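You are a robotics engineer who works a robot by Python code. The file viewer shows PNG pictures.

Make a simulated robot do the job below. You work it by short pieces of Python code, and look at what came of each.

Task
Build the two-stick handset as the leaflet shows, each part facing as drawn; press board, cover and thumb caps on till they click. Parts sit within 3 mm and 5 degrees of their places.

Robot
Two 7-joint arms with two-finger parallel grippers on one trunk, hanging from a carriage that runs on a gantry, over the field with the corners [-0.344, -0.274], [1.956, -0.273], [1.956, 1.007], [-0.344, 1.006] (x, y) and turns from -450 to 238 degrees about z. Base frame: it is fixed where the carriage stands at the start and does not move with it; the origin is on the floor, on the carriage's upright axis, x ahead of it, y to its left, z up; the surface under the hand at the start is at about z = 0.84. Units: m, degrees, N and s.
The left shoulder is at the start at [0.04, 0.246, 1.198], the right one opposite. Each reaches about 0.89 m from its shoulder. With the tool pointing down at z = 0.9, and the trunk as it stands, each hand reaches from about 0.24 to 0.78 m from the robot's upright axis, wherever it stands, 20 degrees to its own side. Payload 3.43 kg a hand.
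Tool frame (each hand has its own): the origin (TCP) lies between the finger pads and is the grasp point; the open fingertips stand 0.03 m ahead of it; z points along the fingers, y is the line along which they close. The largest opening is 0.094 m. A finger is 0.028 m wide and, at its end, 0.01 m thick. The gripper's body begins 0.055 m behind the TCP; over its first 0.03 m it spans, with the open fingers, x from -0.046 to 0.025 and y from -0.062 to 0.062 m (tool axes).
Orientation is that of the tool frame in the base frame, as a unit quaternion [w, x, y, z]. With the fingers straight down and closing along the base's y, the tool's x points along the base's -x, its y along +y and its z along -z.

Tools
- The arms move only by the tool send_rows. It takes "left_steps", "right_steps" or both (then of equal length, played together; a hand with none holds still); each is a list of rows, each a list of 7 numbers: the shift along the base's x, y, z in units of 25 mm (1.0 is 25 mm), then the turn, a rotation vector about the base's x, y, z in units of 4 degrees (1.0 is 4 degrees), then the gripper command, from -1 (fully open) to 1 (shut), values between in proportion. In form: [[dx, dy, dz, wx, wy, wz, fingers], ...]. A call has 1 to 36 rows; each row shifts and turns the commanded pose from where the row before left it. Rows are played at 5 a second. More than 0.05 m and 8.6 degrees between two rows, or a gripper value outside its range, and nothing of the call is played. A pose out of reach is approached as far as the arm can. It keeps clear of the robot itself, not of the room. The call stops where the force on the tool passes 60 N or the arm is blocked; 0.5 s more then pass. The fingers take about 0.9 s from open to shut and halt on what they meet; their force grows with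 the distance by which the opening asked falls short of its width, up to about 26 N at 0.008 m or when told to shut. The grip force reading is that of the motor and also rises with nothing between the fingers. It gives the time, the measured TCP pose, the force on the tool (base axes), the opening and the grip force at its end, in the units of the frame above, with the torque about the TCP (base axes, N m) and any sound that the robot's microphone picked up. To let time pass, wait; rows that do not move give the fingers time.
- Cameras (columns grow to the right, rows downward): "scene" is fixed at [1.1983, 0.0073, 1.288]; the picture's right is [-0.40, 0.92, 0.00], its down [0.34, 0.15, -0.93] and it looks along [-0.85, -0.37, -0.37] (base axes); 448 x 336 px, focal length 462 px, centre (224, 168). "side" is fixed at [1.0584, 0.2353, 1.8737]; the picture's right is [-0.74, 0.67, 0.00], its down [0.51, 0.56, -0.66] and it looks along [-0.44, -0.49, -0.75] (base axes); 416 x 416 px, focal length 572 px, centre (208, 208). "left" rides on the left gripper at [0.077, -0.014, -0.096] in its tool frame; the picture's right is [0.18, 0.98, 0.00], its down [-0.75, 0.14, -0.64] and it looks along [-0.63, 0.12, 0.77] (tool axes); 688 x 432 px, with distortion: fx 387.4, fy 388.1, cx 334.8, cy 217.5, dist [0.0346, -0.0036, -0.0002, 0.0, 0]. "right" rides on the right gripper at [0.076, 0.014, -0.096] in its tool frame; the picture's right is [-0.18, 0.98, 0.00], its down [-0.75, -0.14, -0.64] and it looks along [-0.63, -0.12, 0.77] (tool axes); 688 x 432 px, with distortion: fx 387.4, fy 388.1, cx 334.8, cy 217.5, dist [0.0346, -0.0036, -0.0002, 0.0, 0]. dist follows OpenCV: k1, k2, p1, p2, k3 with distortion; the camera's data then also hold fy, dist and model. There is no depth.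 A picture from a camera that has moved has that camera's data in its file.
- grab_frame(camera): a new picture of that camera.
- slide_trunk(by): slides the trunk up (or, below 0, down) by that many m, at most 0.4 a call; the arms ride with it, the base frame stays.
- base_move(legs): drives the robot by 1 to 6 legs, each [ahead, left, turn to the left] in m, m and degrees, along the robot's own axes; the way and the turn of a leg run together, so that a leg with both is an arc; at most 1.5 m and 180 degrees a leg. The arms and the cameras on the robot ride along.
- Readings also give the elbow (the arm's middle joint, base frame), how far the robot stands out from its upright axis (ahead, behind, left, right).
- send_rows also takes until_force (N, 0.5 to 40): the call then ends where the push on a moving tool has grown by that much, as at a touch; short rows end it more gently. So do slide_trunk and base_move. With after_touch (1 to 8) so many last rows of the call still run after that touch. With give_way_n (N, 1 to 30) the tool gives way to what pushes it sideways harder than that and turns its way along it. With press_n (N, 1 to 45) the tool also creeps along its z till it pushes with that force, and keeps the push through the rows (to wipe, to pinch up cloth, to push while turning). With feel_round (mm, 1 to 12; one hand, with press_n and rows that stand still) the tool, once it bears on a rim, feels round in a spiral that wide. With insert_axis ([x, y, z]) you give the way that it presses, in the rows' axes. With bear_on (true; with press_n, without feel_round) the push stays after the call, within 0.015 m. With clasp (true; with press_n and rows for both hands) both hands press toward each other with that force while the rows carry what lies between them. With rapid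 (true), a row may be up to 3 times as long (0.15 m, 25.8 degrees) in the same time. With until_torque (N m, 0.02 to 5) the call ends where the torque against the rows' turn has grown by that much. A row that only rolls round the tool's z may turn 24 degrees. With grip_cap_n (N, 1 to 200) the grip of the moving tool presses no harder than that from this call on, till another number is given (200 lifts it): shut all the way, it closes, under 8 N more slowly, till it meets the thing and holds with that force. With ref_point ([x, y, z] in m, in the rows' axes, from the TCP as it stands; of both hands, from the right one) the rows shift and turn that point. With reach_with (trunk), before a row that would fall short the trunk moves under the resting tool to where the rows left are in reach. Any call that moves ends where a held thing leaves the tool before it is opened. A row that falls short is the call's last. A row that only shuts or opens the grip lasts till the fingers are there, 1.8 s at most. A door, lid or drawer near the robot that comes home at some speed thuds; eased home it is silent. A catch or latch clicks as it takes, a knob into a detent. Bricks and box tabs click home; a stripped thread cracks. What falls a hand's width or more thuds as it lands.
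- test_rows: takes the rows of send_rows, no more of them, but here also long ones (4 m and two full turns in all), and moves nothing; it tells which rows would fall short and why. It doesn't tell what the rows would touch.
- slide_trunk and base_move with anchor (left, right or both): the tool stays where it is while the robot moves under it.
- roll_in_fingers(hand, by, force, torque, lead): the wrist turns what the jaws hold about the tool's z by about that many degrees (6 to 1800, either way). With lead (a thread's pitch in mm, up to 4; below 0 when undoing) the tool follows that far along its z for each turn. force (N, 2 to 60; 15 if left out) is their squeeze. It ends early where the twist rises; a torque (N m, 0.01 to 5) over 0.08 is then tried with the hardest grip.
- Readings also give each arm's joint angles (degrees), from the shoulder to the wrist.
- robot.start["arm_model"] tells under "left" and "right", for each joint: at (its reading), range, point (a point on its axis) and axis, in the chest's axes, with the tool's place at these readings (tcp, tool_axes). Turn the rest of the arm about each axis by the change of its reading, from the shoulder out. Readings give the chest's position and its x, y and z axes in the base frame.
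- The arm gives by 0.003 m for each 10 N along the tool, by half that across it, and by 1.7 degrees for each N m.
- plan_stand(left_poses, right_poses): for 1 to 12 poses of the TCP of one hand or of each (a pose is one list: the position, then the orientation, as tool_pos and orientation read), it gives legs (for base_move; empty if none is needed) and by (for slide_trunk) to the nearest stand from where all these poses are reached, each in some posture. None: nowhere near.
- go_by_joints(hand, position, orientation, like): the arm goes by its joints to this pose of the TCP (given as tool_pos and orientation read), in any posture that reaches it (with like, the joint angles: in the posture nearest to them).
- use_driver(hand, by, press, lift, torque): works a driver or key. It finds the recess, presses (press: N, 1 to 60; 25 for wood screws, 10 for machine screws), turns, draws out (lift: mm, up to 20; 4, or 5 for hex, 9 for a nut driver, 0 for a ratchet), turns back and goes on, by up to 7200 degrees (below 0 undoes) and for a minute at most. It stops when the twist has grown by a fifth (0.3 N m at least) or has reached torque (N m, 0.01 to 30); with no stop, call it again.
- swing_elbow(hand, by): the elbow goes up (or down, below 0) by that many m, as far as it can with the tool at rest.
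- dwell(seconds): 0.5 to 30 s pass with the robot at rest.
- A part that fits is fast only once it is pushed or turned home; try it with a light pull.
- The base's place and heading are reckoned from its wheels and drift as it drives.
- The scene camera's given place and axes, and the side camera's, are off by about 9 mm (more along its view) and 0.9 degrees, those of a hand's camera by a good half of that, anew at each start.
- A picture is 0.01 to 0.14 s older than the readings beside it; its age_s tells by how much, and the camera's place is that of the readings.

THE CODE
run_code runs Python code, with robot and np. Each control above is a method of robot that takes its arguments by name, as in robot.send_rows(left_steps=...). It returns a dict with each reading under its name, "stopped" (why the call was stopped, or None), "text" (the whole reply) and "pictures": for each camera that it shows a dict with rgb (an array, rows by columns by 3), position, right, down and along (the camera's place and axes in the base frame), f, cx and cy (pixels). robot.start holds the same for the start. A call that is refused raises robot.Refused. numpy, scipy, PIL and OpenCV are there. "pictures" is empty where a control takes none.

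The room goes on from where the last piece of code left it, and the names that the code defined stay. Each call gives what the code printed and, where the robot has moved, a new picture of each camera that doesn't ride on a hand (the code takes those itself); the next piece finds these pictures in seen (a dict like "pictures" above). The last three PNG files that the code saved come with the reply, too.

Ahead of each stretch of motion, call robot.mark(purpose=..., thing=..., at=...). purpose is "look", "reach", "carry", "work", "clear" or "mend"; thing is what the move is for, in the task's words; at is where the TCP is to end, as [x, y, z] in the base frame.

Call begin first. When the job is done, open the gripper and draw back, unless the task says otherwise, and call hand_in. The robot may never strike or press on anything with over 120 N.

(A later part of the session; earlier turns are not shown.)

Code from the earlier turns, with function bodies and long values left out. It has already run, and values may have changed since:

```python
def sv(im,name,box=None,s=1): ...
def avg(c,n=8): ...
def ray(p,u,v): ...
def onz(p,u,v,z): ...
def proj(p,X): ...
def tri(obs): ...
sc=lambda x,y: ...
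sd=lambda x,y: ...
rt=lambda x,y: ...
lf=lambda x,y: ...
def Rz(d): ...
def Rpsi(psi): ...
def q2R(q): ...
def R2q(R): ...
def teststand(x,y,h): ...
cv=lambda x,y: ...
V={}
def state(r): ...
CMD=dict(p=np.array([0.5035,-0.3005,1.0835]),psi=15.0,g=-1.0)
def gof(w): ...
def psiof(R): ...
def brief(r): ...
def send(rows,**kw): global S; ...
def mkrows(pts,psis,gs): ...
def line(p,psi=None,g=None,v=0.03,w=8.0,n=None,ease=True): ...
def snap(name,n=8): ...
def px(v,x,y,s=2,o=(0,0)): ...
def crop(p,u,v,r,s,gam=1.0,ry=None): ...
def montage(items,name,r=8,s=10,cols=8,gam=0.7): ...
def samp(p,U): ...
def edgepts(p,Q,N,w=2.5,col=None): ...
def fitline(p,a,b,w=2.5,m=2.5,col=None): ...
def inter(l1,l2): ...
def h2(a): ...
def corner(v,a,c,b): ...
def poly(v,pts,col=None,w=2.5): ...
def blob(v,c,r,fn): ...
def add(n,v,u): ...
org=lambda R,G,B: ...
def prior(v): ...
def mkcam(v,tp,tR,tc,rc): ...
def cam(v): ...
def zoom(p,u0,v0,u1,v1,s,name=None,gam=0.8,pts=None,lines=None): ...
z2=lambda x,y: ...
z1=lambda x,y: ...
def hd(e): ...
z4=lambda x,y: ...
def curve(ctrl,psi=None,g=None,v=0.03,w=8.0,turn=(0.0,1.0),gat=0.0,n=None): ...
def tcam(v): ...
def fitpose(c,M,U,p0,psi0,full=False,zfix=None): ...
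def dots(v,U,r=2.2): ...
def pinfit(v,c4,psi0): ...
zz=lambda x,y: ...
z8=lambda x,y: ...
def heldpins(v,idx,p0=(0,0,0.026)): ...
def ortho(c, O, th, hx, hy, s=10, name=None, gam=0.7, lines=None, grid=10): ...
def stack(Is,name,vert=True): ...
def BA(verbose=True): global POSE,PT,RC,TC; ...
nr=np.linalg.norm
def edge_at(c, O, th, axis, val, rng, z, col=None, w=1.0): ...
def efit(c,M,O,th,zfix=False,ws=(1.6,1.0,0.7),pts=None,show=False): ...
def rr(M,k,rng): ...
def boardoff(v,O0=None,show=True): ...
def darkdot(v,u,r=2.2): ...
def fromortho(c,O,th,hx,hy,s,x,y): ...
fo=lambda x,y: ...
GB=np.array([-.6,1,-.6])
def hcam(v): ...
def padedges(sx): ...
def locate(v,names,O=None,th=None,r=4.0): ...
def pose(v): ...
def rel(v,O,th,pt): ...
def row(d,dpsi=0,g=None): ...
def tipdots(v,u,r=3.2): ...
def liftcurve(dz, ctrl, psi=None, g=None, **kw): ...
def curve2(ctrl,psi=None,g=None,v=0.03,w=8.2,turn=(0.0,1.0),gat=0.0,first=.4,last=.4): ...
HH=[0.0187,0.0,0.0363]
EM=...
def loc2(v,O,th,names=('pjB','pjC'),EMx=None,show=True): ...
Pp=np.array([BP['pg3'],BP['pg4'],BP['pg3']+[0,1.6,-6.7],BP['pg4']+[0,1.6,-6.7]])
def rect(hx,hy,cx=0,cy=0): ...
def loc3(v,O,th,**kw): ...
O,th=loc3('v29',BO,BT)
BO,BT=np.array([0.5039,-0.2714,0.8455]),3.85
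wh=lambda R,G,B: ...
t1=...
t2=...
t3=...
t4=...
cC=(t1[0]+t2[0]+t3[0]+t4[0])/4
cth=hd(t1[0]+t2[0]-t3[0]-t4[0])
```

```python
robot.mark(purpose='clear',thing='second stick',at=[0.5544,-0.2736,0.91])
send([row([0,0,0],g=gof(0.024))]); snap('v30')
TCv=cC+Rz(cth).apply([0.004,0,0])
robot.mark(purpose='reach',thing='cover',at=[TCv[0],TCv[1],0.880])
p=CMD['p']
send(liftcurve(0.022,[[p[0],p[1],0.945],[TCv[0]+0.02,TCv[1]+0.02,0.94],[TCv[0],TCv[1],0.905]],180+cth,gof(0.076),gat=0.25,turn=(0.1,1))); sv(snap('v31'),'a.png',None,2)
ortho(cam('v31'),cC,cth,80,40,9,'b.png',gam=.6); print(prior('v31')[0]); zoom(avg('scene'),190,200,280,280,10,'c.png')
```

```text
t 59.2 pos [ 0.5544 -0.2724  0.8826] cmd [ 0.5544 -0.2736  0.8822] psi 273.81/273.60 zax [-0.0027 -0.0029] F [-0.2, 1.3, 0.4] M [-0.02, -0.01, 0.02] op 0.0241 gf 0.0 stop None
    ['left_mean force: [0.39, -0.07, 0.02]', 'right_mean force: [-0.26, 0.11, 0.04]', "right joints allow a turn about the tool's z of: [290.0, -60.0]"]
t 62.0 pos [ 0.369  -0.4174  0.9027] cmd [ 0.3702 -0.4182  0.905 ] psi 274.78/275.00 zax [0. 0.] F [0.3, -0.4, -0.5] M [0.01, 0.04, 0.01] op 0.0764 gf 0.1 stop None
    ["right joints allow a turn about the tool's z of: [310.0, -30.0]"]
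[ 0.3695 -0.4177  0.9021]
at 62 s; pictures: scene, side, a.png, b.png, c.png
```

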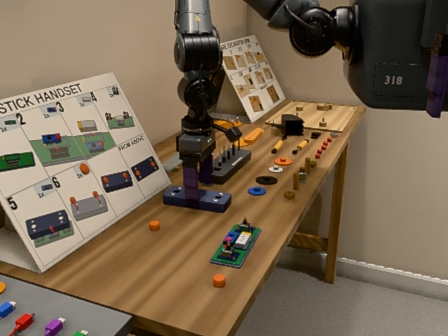

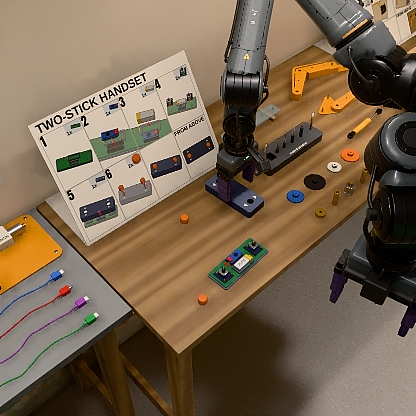

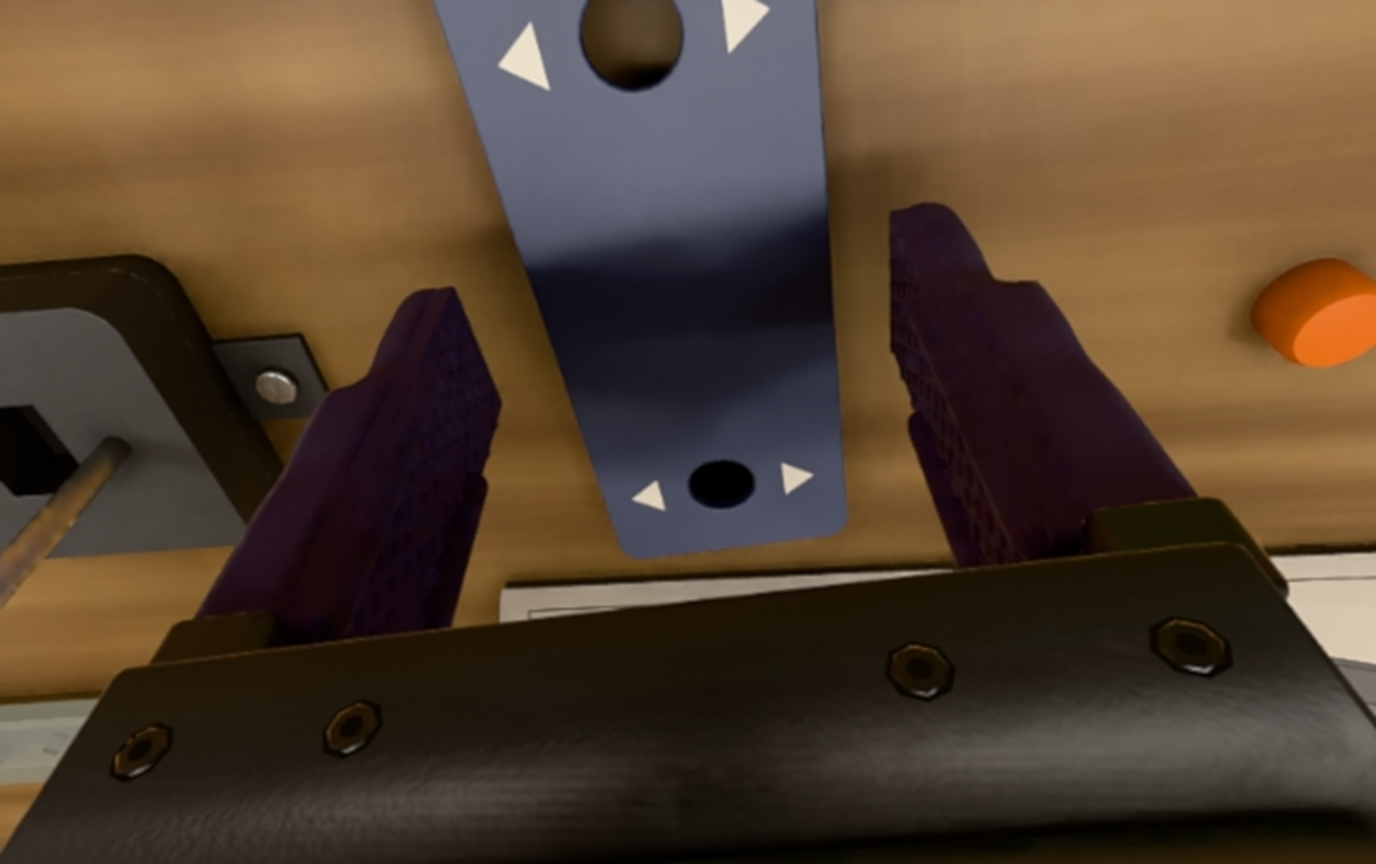

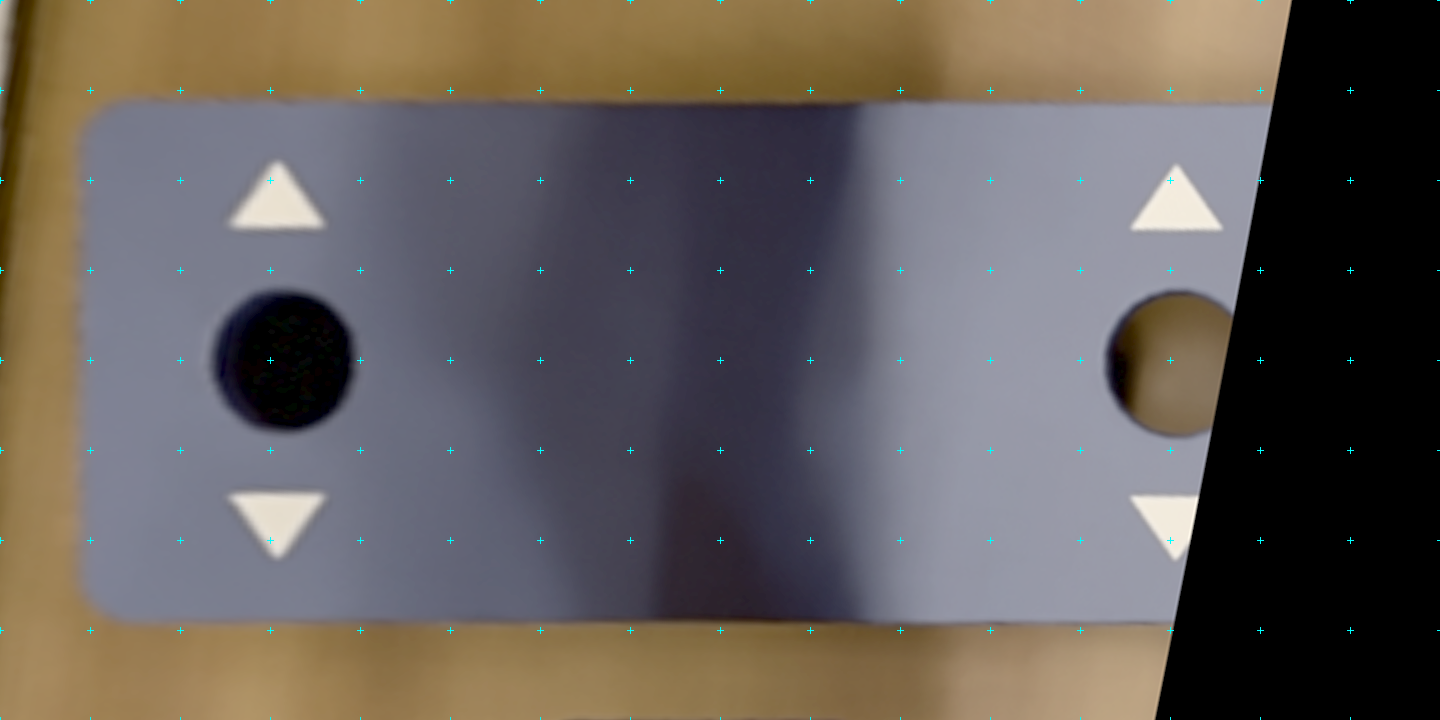

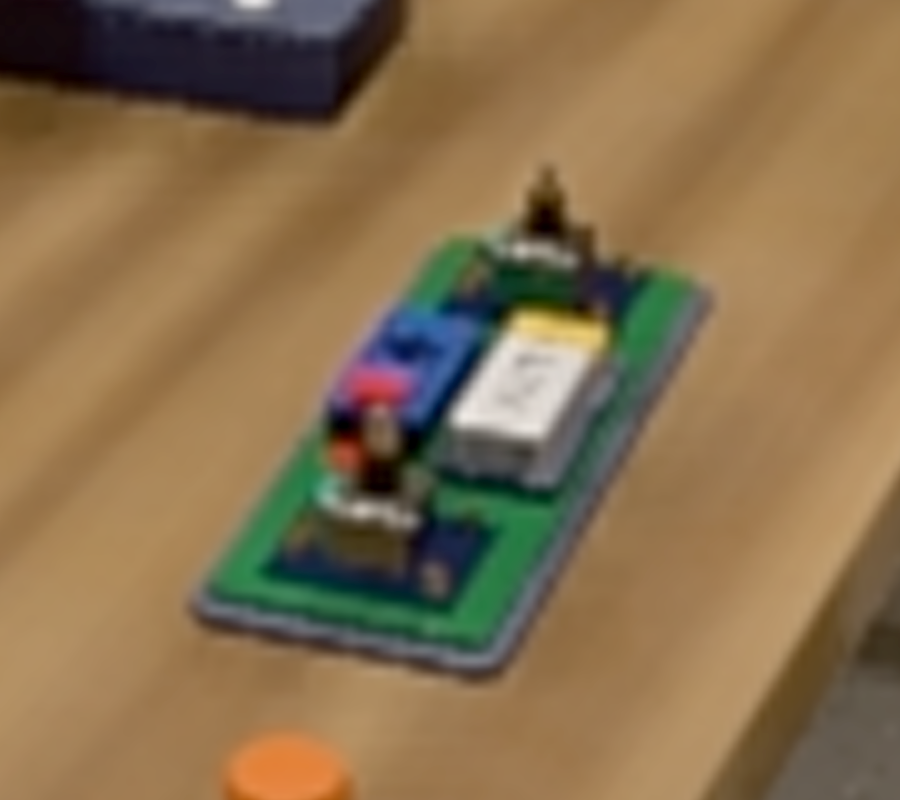

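```python
T=cC+Rz(cth).apply([0.006,-0.0003,0]); T[2]=0.882
send(line(T,v=0.012)+[row([0,0,0],g=1)],grip_cap_n=200); sv(snap('v32'),'a.png',None,2)
ortho(hcam('v32'),[0,0,-0.0185],-90,80,40,9,'b.png',gam=.6)
```

```text
t 64.2 pos [ 0.3683 -0.4169  0.8802] cmd [ 0.3704 -0.4162  0.882 ] psi 274.78/275.00 zax [0. 0.] F [0.3, 0.6, 0.3] M [0.0, -0.01, 0.0] op 0.0584 gf 26.3 stop None
    ["right joints allow a turn about the tool's z of: [310.0, -30.0]"]
at 64 s; pictures: scene, side, a.png, b.png
```

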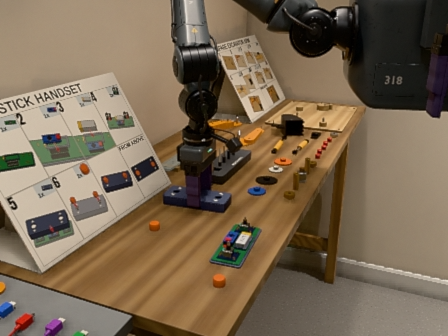

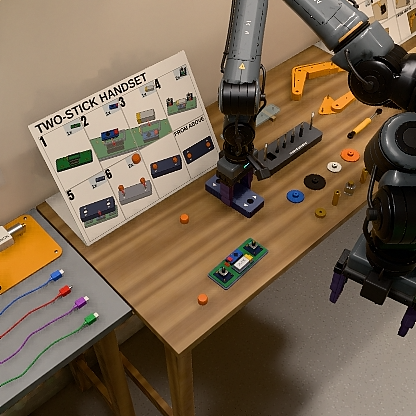

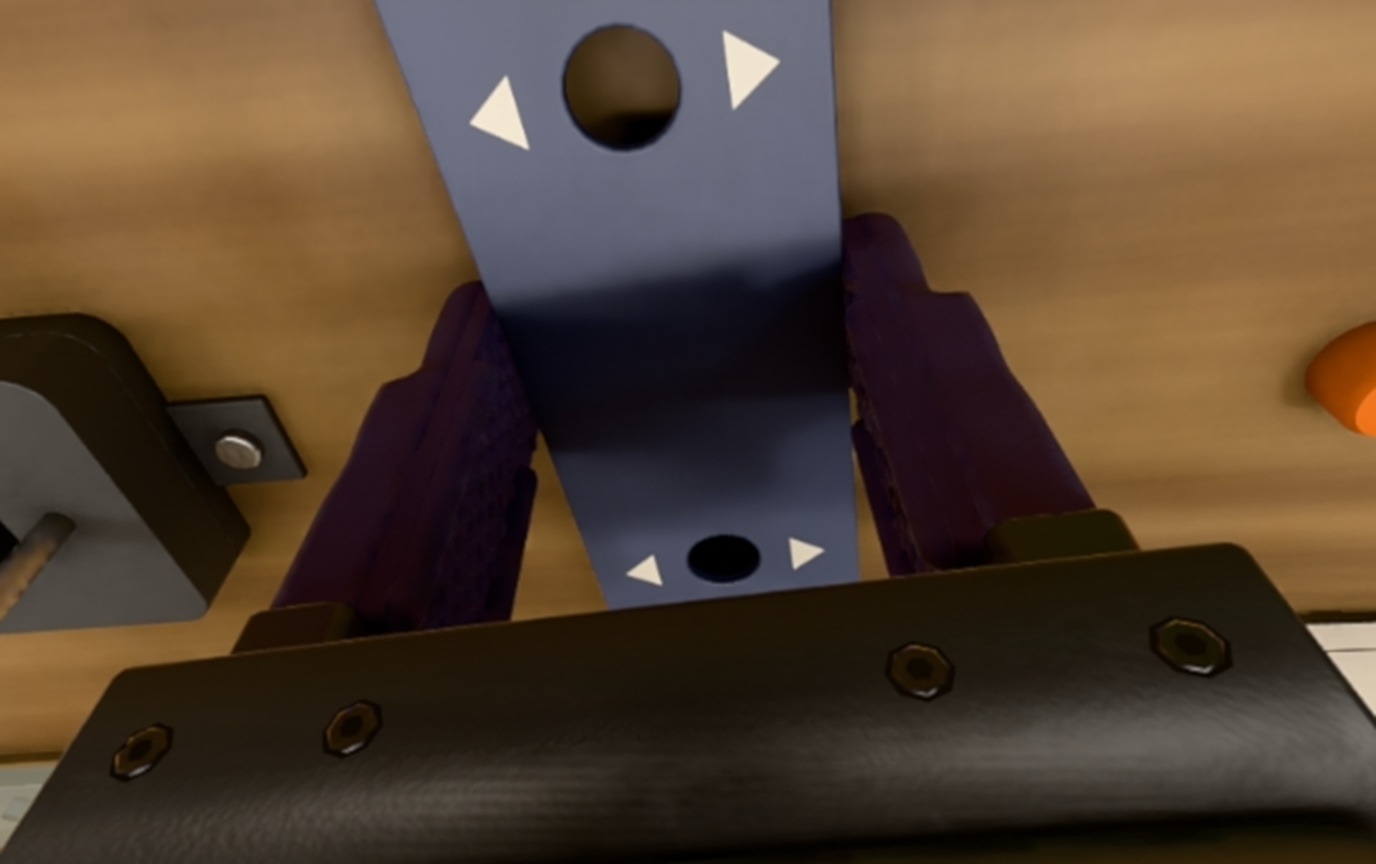

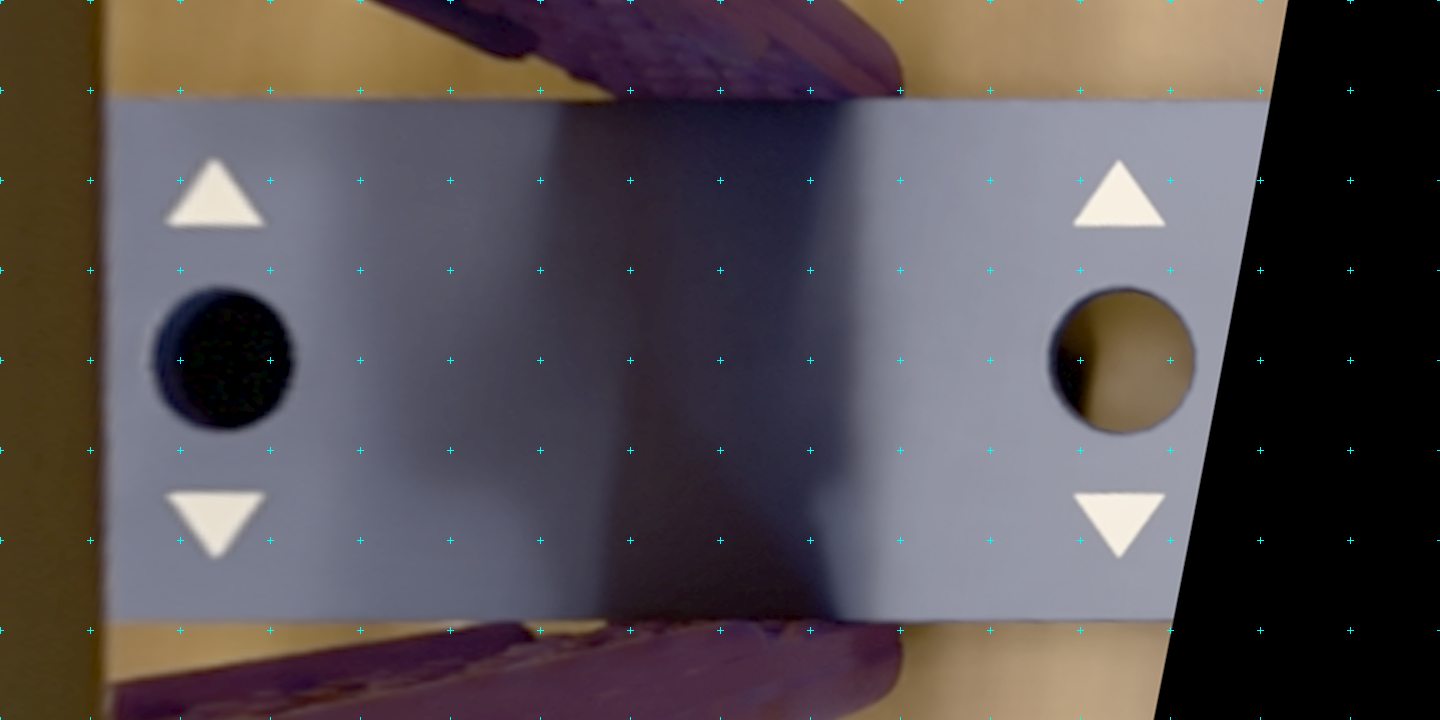

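```python
TP=BO+Rz(BT).apply([0.0054,0,0])
robot.mark(purpose='carry',thing='cover',at=[TP[0],TP[1],0.885])
p=CMD['p']
send(curve2([[p[0],p[1],0.945],[0.47,-0.38,0.96],[0.497,-0.335,0.955]],192,turn=(0.15,1),last=.7)); sv(snap('v33'),'a.png',None,2)
ortho(cam('v33'),BO,BT,80,45,9,'b.png',lines=[rect(69.5,26)])
```

```text
t 67.1 pos [ 0.4969 -0.3351  0.9527] cmd [ 0.497 -0.335  0.955] psi 192.17/192.00 zax [0. 0.] F [-0.3, 0.1, 0.1] M [0.02, -0.01, 0.01] op 0.0584 gf 26.0 stop None
    ["right joints allow a turn about the tool's z of: [210.0, -130.0]"]
at 67 s; pictures: scene, side, a.png, b.png
```

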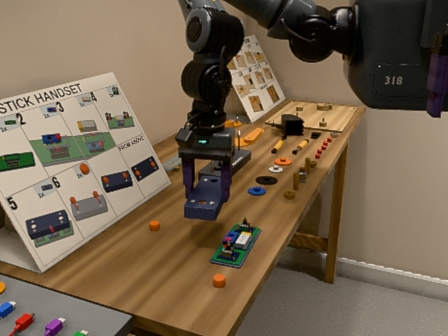

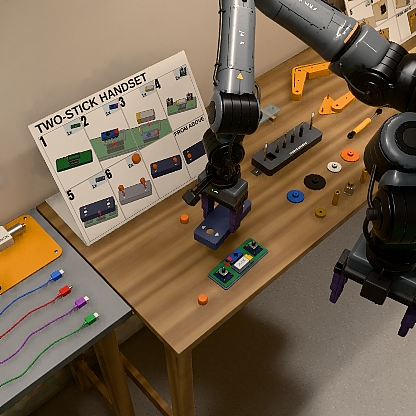

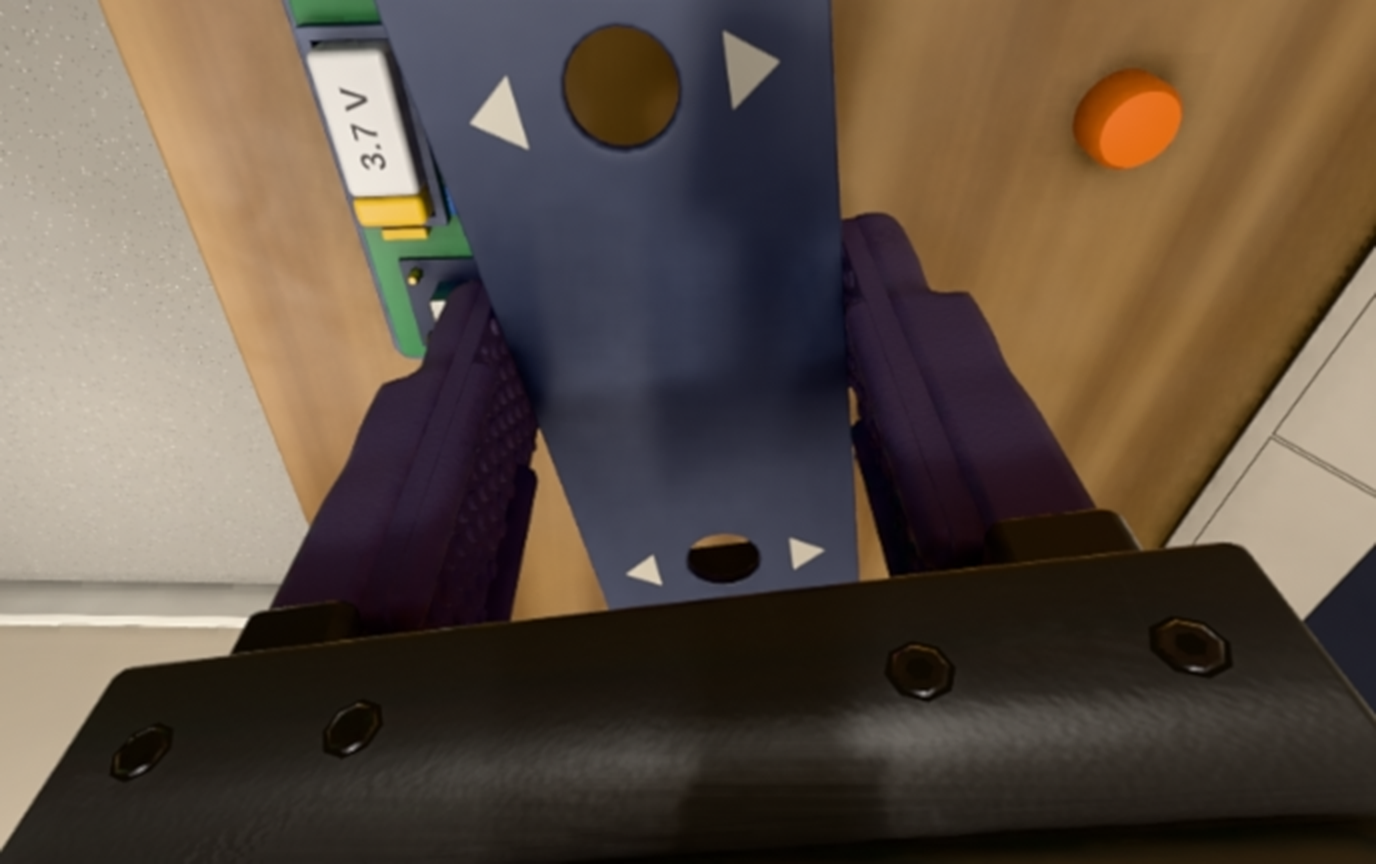

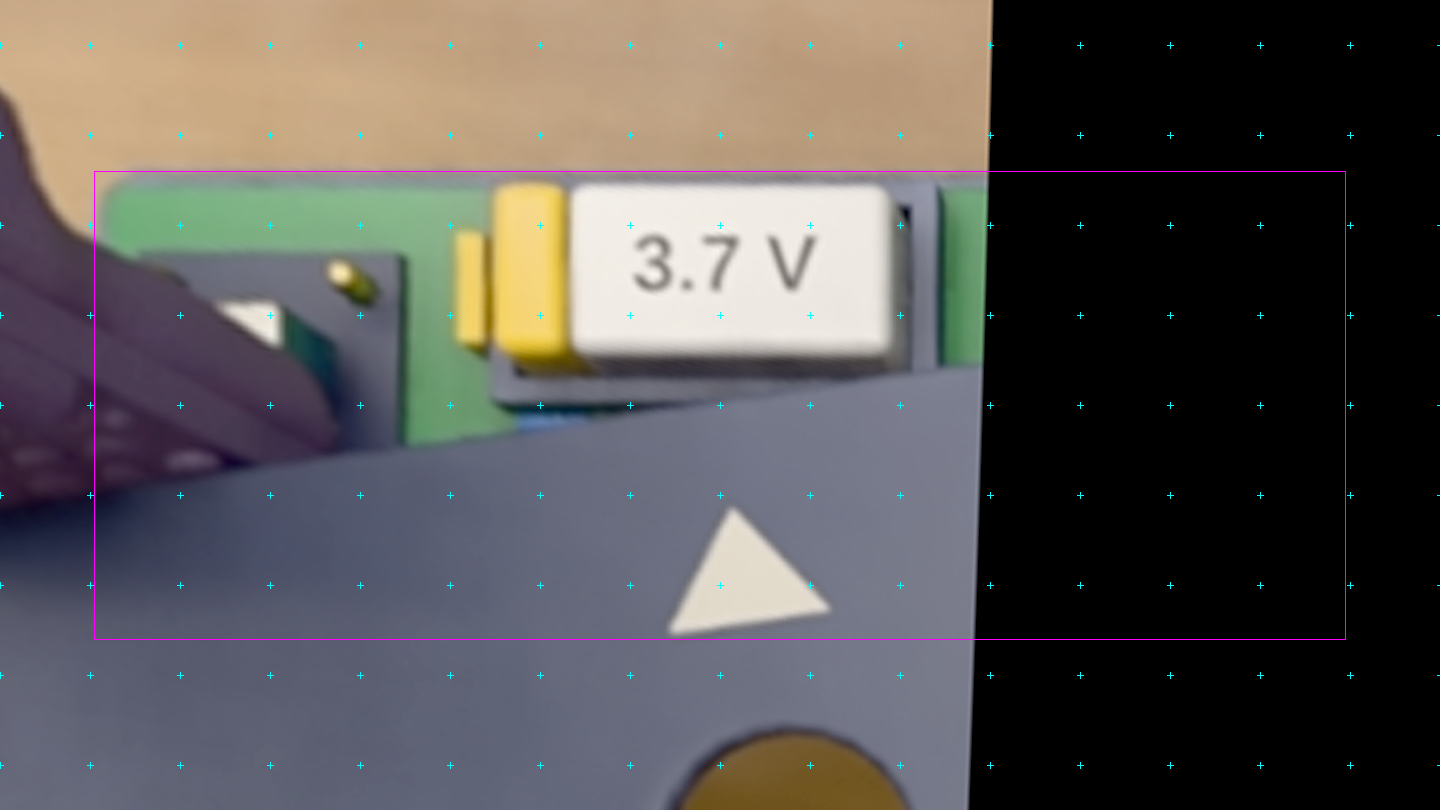

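```python
EM3={'p+':('y',26,(-62,-28),0,-GB),'p+b':('y',26,(26,28.5),0,-GB),'px-':('x',-69.5,(21,22.5),0,GB),'cix':('x',21.5,(5,20),4.5,(1,1,1)),'cox':('x',24.25,(5,22),4.5,(-.5,-.5,-1)),'coy':('y',0.3,(-22,-8),4.5,(.5,.5,1))}
O,th=loc2('v33',BO+[0.001,-0.0018,0],BT,names=('pg2',),EMx=EM3)
def tedge(v,O,th,rng=(-70,20)):
    c=cam(v); t,m,g,ok=edge_at(c,O,th,'y',62,rng,-7.0,(-1,0,1.0),w=5); k=np.polyfit(t[ok],m[ok],1)
    t,m,g,ok=edge_at(c,O,th,'y',np.polyval(k,np.mean(rng)),rng,-7.0,(-1,0,1.0),w=1.5); k=np.polyfit(t[ok],m[ok],1)
    print(v,'table edge y0 %.2f slope %.3f sd %.2f'%(k[1],np.degrees(k[0]),np.std(m-np.polyval(k,t))),'world heading %.2f'%(th+np.degrees(k[0]))); return k
K33=tedge('v33',O,th,(-100,15))
cA=onz(cam('v33'),*blob('v33',(1128,118),32,org),O[2]-0.001); print(cA,Rz(-th).apply(cA-O))
tedge('v8',np.array([0.505,-0.2715,0.8457]),3.6,(-80,40)); tedge('v11',np.array([0.5035,-0.2715,0.8457]),3.46,(-30,50))
O33,th33=O,th
send(curve2([[TP[0]-0.002,TP[1]-0.012,0.952],[TP[0],TP[1],0.921]],180+BT,first=.7,v=0.022)); sv(snap('v34'),'a.png',None,2)
zoom(V['v34'],270,5,350,85,10,'b.png',gam=.5,pts=proj(cam('v34'),BO+Rz(BT).apply([[0.05,0,0.0284],[0.05,0,0.0215]])))
```

```text
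p+ -0.02(0.07,85)  p+b -0.25(0.05,6)  px- -0.08(0.04,4)  cix 0.12(0.07,37)  cox -0.09(0.05,42)  coy 0.05(0.04,35)  
base [ 0.5045 -0.2725  0.8444] 3.834418122439193 [array([-0.09, -0.5 ])]
v33 table edge y0 60.69 slope -0.192 sd 0.98 world heading 3.64
[ 0.5102 -0.4488  0.8434] [-0.0061 -0.1763 -0.001 ]
v8 table edge y0 60.71 slope 0.254 sd 0.99 world heading 3.85
v11 table edge y0 62.24 slope -0.019 sd 0.90 world heading 3.44
t 68.6 pos [ 0.5094 -0.2695  0.9192] cmd [ 0.5093 -0.271   0.921 ] psi 184.01/183.85 zax [-0.0001  0.002 ] F [-0.1, 0.1, -0.9] M [0.0, 0.01, 0.02] op 0.0584 gf 25.9 stop None
    ["right joints allow a turn about the tool's z of: [200.0, -150.0]"]
at 69 s; pictures: scene, side, a.png, b.png
```

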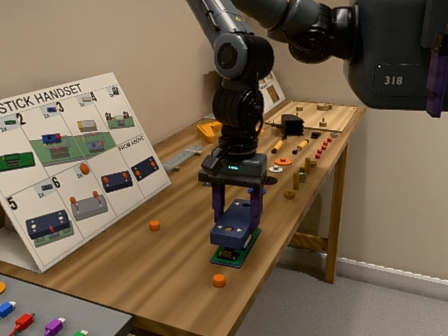

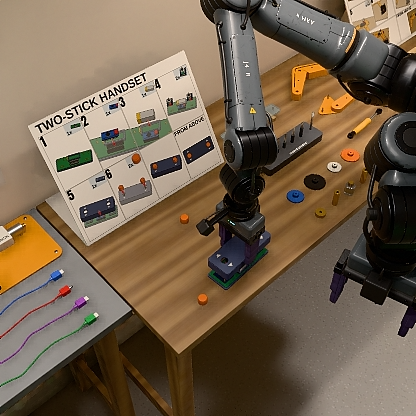

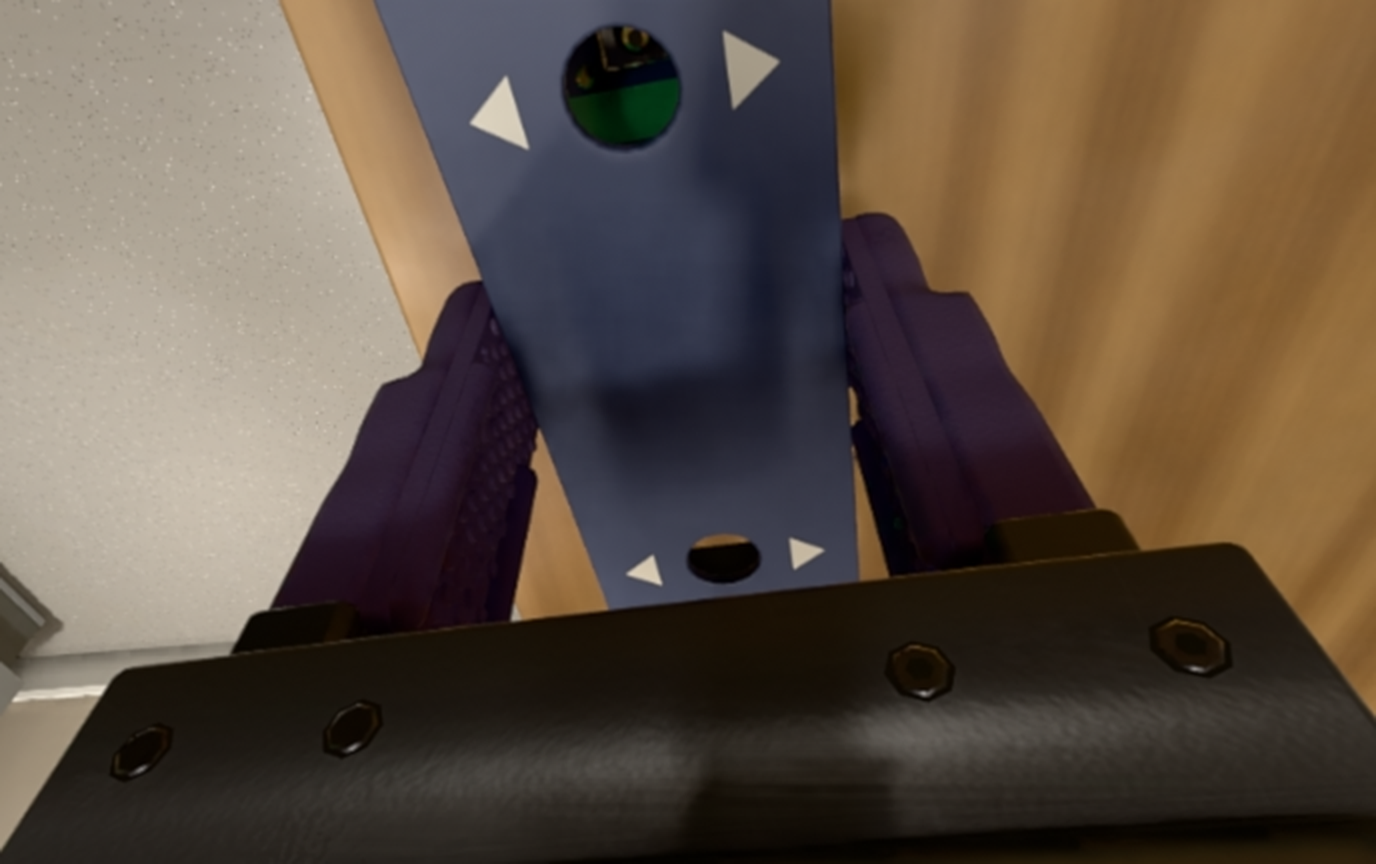

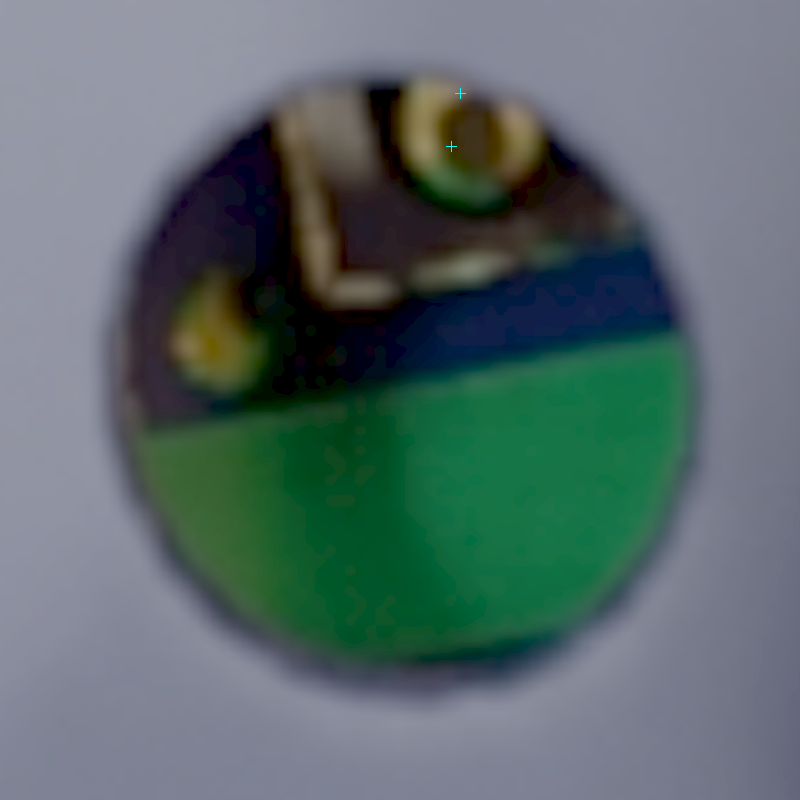

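```python
def tedge(v,a,b,O,th,z=None):
    c=cam(v); a=h2(a);b=h2(b); z=O[2]-0.007 if z is None else z
    for w in (6,2):
        e=(b-a)/nr(b-a); n=np.array([-e[1],e[0]]); Q=a+np.arange(3,nr(b-a)-3,1.0)[:,None]*e; E,ok,g=edgepts(V[v],Q,np.tile(n,(len(Q),1)),w)
        k=np.polyfit((E-a)@e,(E-a)@n,1); a,b=a+n*k[1],b+n*np.polyval(k,nr(b-a))
    X=Rz(-th).apply(np.array([onz(c,*u,z) for u in E[ok]])-O)*1e3; k=np.polyfit(X[:,0],X[:,1],1)
    print(v,'edge y0 %.2f slope %.3f sd %.2f'%(k[1],np.degrees(k[0]),np.std(X[:,1]-np.polyval(k,X[:,0]))),'world heading %.2f'%(th+np.degrees(k[0]))); return k
K33=tedge('v33',(99,0),(308,522),O33,th33); tedge('v8',(266,0),(468,485),np.array([0.505,-0.2715,0.8457]),3.6)
K34=tedge('v34',(277,0),(420,362),BO,BT)
c=cam('v34'); zq=lambda x,y:(270+x/10,5+y/10)
for n,u,h in [('shaft',(473,134),0.0284),('pg3',(208,343),0.0067),('stick edge',(400,385),0.0016)]: print(n,Rz(-BT).apply(onz(c,*zq(*u),BO[2]+h)-BO)*1e3)
rel('v34',BO,BT,[-0.0054,0,0.0415])
```

```text
v33 edge y0 75.92 slope -4.095 sd 0.10 world heading -0.26
v8 edge y0 76.05 slope -3.797 sd 0.17 world heading -0.20
v34 edge y0 75.36 slope -4.053 sd 0.04 world heading -0.20
shaft [50.2263 -0.7747 28.4   ]
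pg3 [40.0966 12.9395  6.7   ]
stick edge [35.8565  6.4888  1.6   ]
point in base mm [-0.0144  0.0531 31.8982] dpsi 0.20 tilt [0.0012 0.0011] tcp [ 0.5092 -0.271   0.9189]
at 69 s; pictures: none, as the robot has not moved
```

```python
T=CMD['p']+Rz(BT).apply([0.0005,-0.0006,-0.027])
send(line(T,CMD['psi']-0.13,v=0.009),until_force=4); snap('v35')
K=tedge('v35',(215,0),(375,385),BO,BT); rel('v35',BO,BT,[-0.0054,0,0.0415])
sv(V['v35'],'a.png',None,2)
stack([zoom(V['v35'],270,5,350,85,9,gam=.5,pts=proj(cam('v35'),BO+Rz(BT).apply([[0.05,0,0.0284]]))),zoom(V['v35'],322,240,402,320,9,gam=.5,pts=proj(cam('v35'),BO+Rz(BT).apply([[-0.05,0,0.0284]])))],'b.png',False)
```

```text
t 70.1 pos [ 0.5081 -0.2708  0.8929] cmd [ 0.5098 -0.2716  0.894 ] psi 184.01/183.72 zax [-0.0001  0.002 ] F [-0.2, -0.3, -0.5] M [0.01, -0.01, 0.01] op 0.0584 gf 26.0 stop None
    ["right joints allow a turn about the tool's z of: [200.0, -150.0]"]
v35 edge y0 75.20 slope -4.025 sd 0.04 world heading -0.17
point in base mm [-0.3533 -0.4595  5.9925] dpsi 0.25 tilt [0.0012 0.0006] tcp [ 0.5089 -0.2715  0.893 ]
at 70 s; pictures: scene, side, a.png, b.png
```

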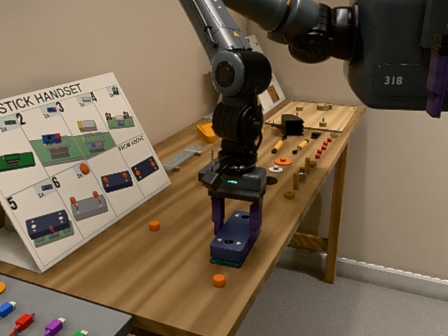

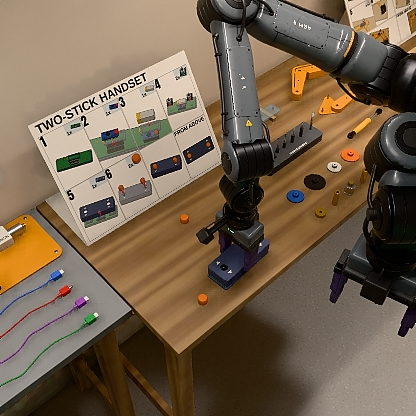

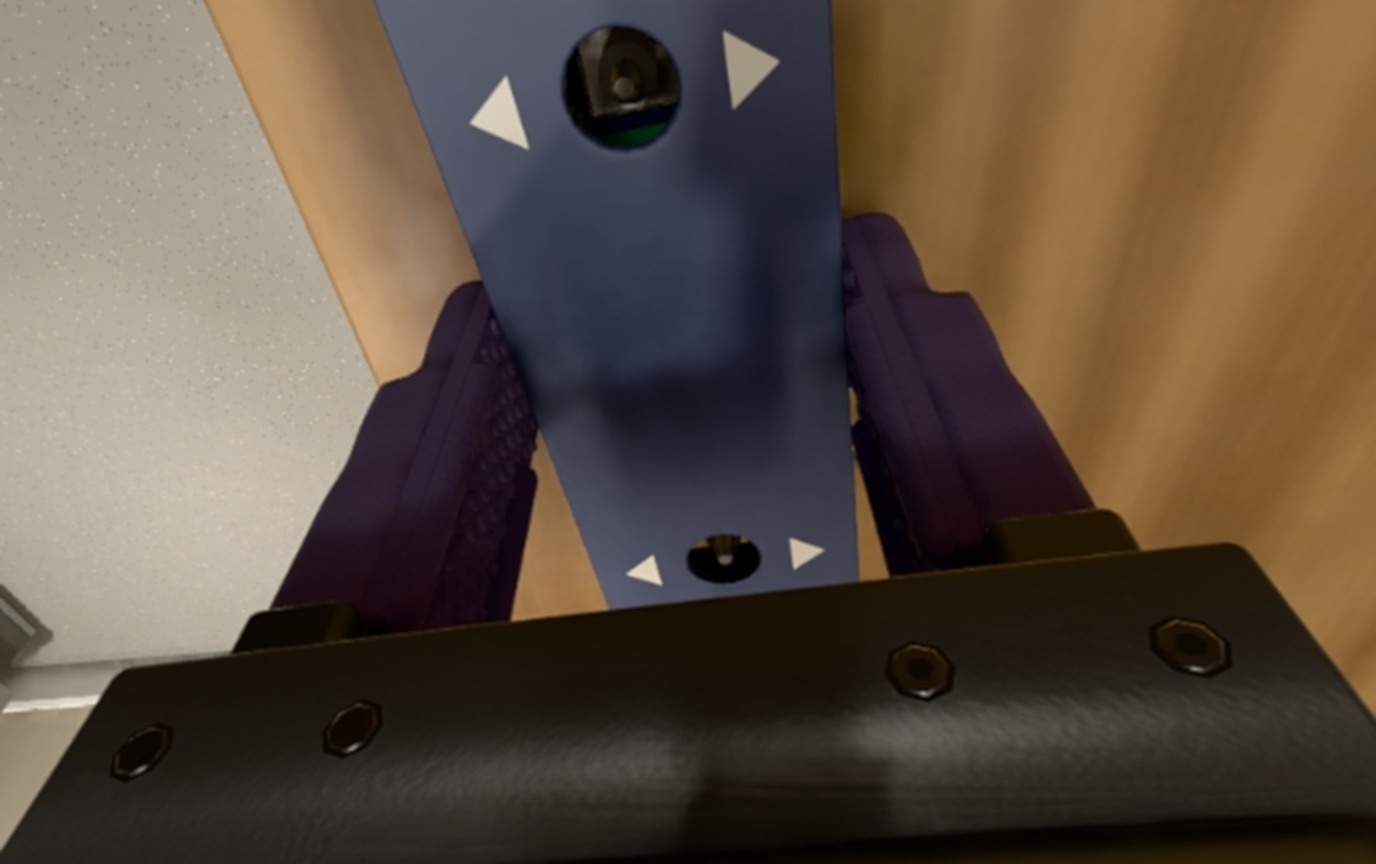

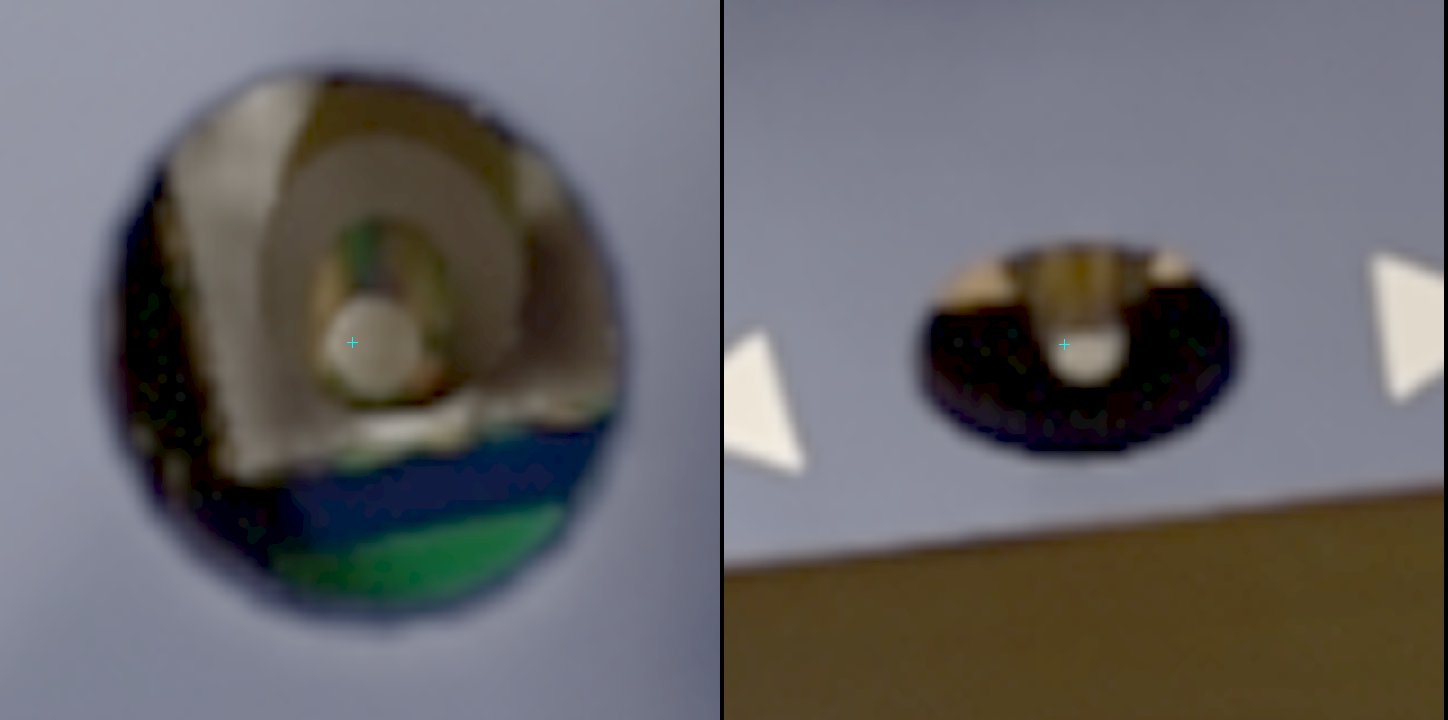

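```python
robot.mark(purpose='work',thing='cover',at=[0.5098,-0.2718,0.885])
send([row([0,-0.0002,-0.0015])]+[row([0,0,-0.0014])]*11,until_force=14); snap('v36')
K=tedge('v36',(205,0),(365,400),BO,BT); rel('v36',BO,BT,[-0.0054,0,0.0415])
stack([zoom(V['v36'],270,5,350,85,9,gam=.5),zoom(V['v36'],322,240,402,320,9,gam=.5)],'b.png',False); zoom(avg('scene'),190,195,280,275,10,'c.png')
```

```text
t 72.7 pos [ 0.5111 -0.2714  0.8848] cmd [ 0.5098 -0.2718  0.8771] psi 184.01/183.72 zax [0. 0.] F [-0.7, 0.3, 0.8] M [-0.06, 0.01, 0.03] op 0.0584 gf 26.6 stop stopped in row 10 (right hand): the force on the tool changed by as much as was asked; the commanded pose now lies on the row's line, as far along as the tool got
    ["right joints allow a turn about the tool's z of: [200.0, -150.0]", 'heard: snap', "stopped in row 10 (right hand): the force on the tool changed by as much as was asked; the commanded pose now lies on the row's line, as far along as the tool got"]
v36 edge y0 76.86 slope -10.113 sd 0.50 world heading -6.26
point in base mm [ 1.7617 -0.7209 -2.0179] dpsi 0.25 tilt [ 0.0007 -0.0009] tcp [ 0.5111 -0.2716  0.885 ]
at 73 s; pictures: scene, side, b.png, c.png
```

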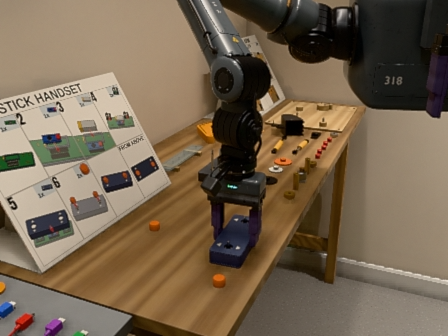

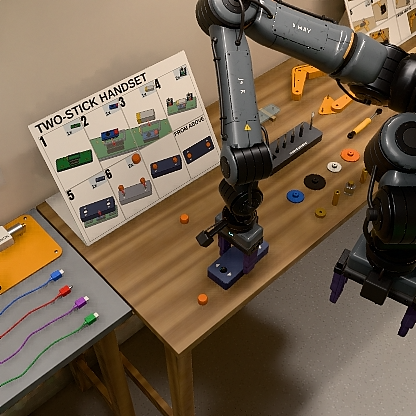

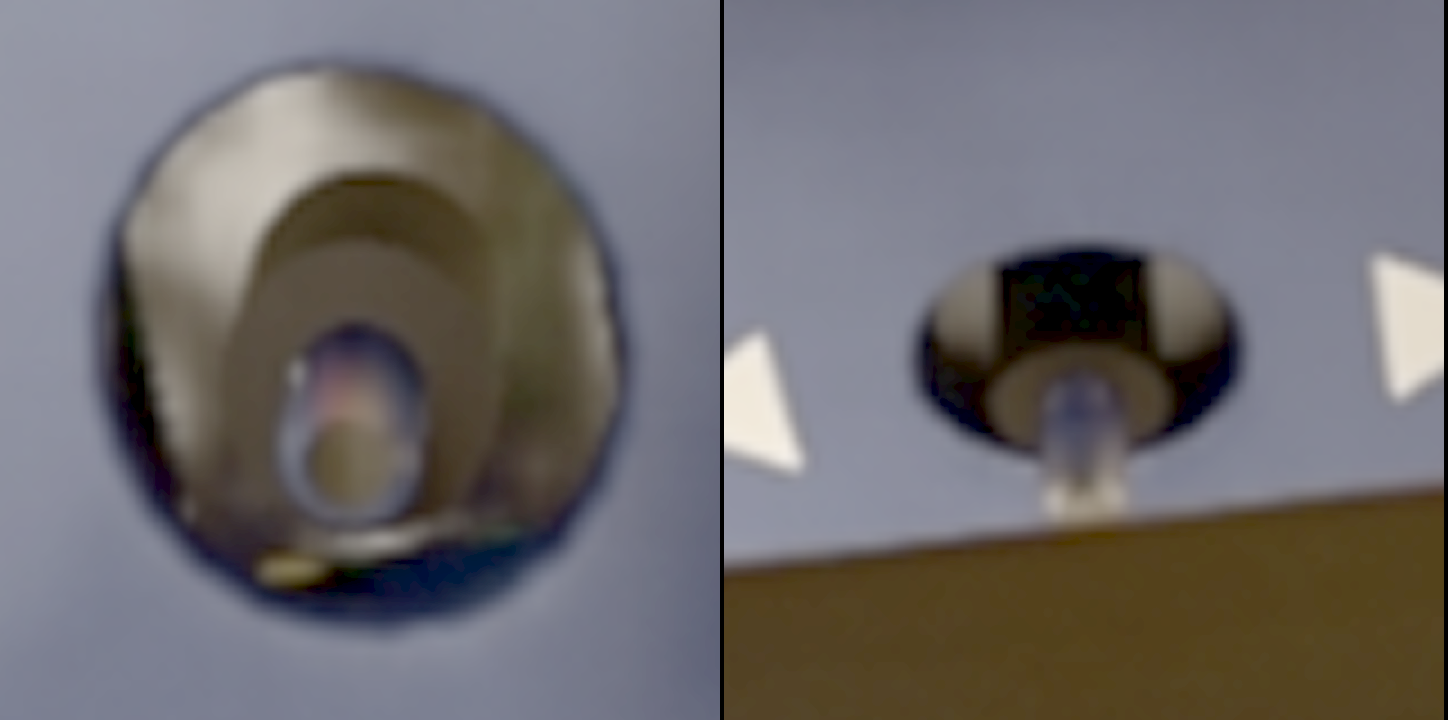

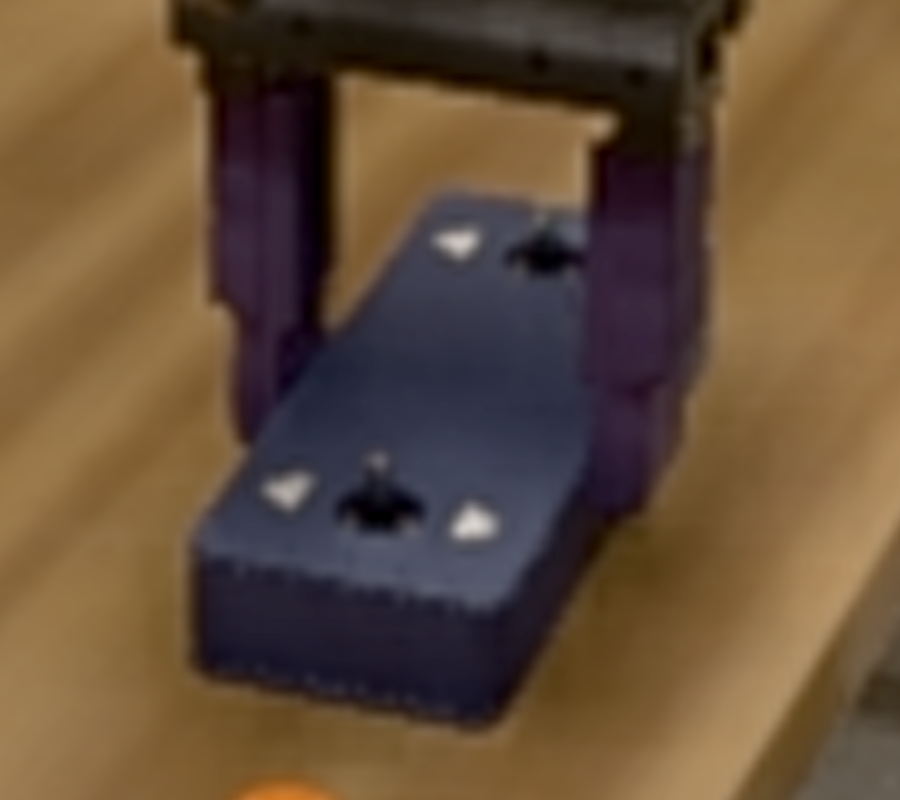

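```python
CMD['p'][2]=0.8848
robot.mark(purpose='work',thing='cover',at=[0.5098,-0.2718,0.889])
send([row([0,0,0.002])]*2,until_force=4); snap('v37')
stack([zoom(V['v37'],270,5,350,85,9,gam=.5),zoom(V['v37'],322,240,402,320,9,gam=.5)],'b.png',False)
for v in ['v36','v37']: print(edgepts(V[v],np.array([[112.,40],[150.,130]]),np.array([[1.,0],[1,0]]),12)[0])
```

```text
t 73.6 pos [ 0.5097 -0.2717  0.8887] cmd [ 0.5098 -0.2718  0.8888] psi 184.01/183.72 zax [-0.0001  0.002 ] F [0.3, -0.1, -0.3] M [0.0, 0.01, 0.03] op 0.0584 gf 25.8 stop None
    ["right joints allow a turn about the tool's z of: [200.0, -150.0]"]
[[102.6  40. ]
 [145.6 130. ]]
[[108.3  40. ]
 [150.4 130. ]]
at 74 s; pictures: scene, side, b.png
```

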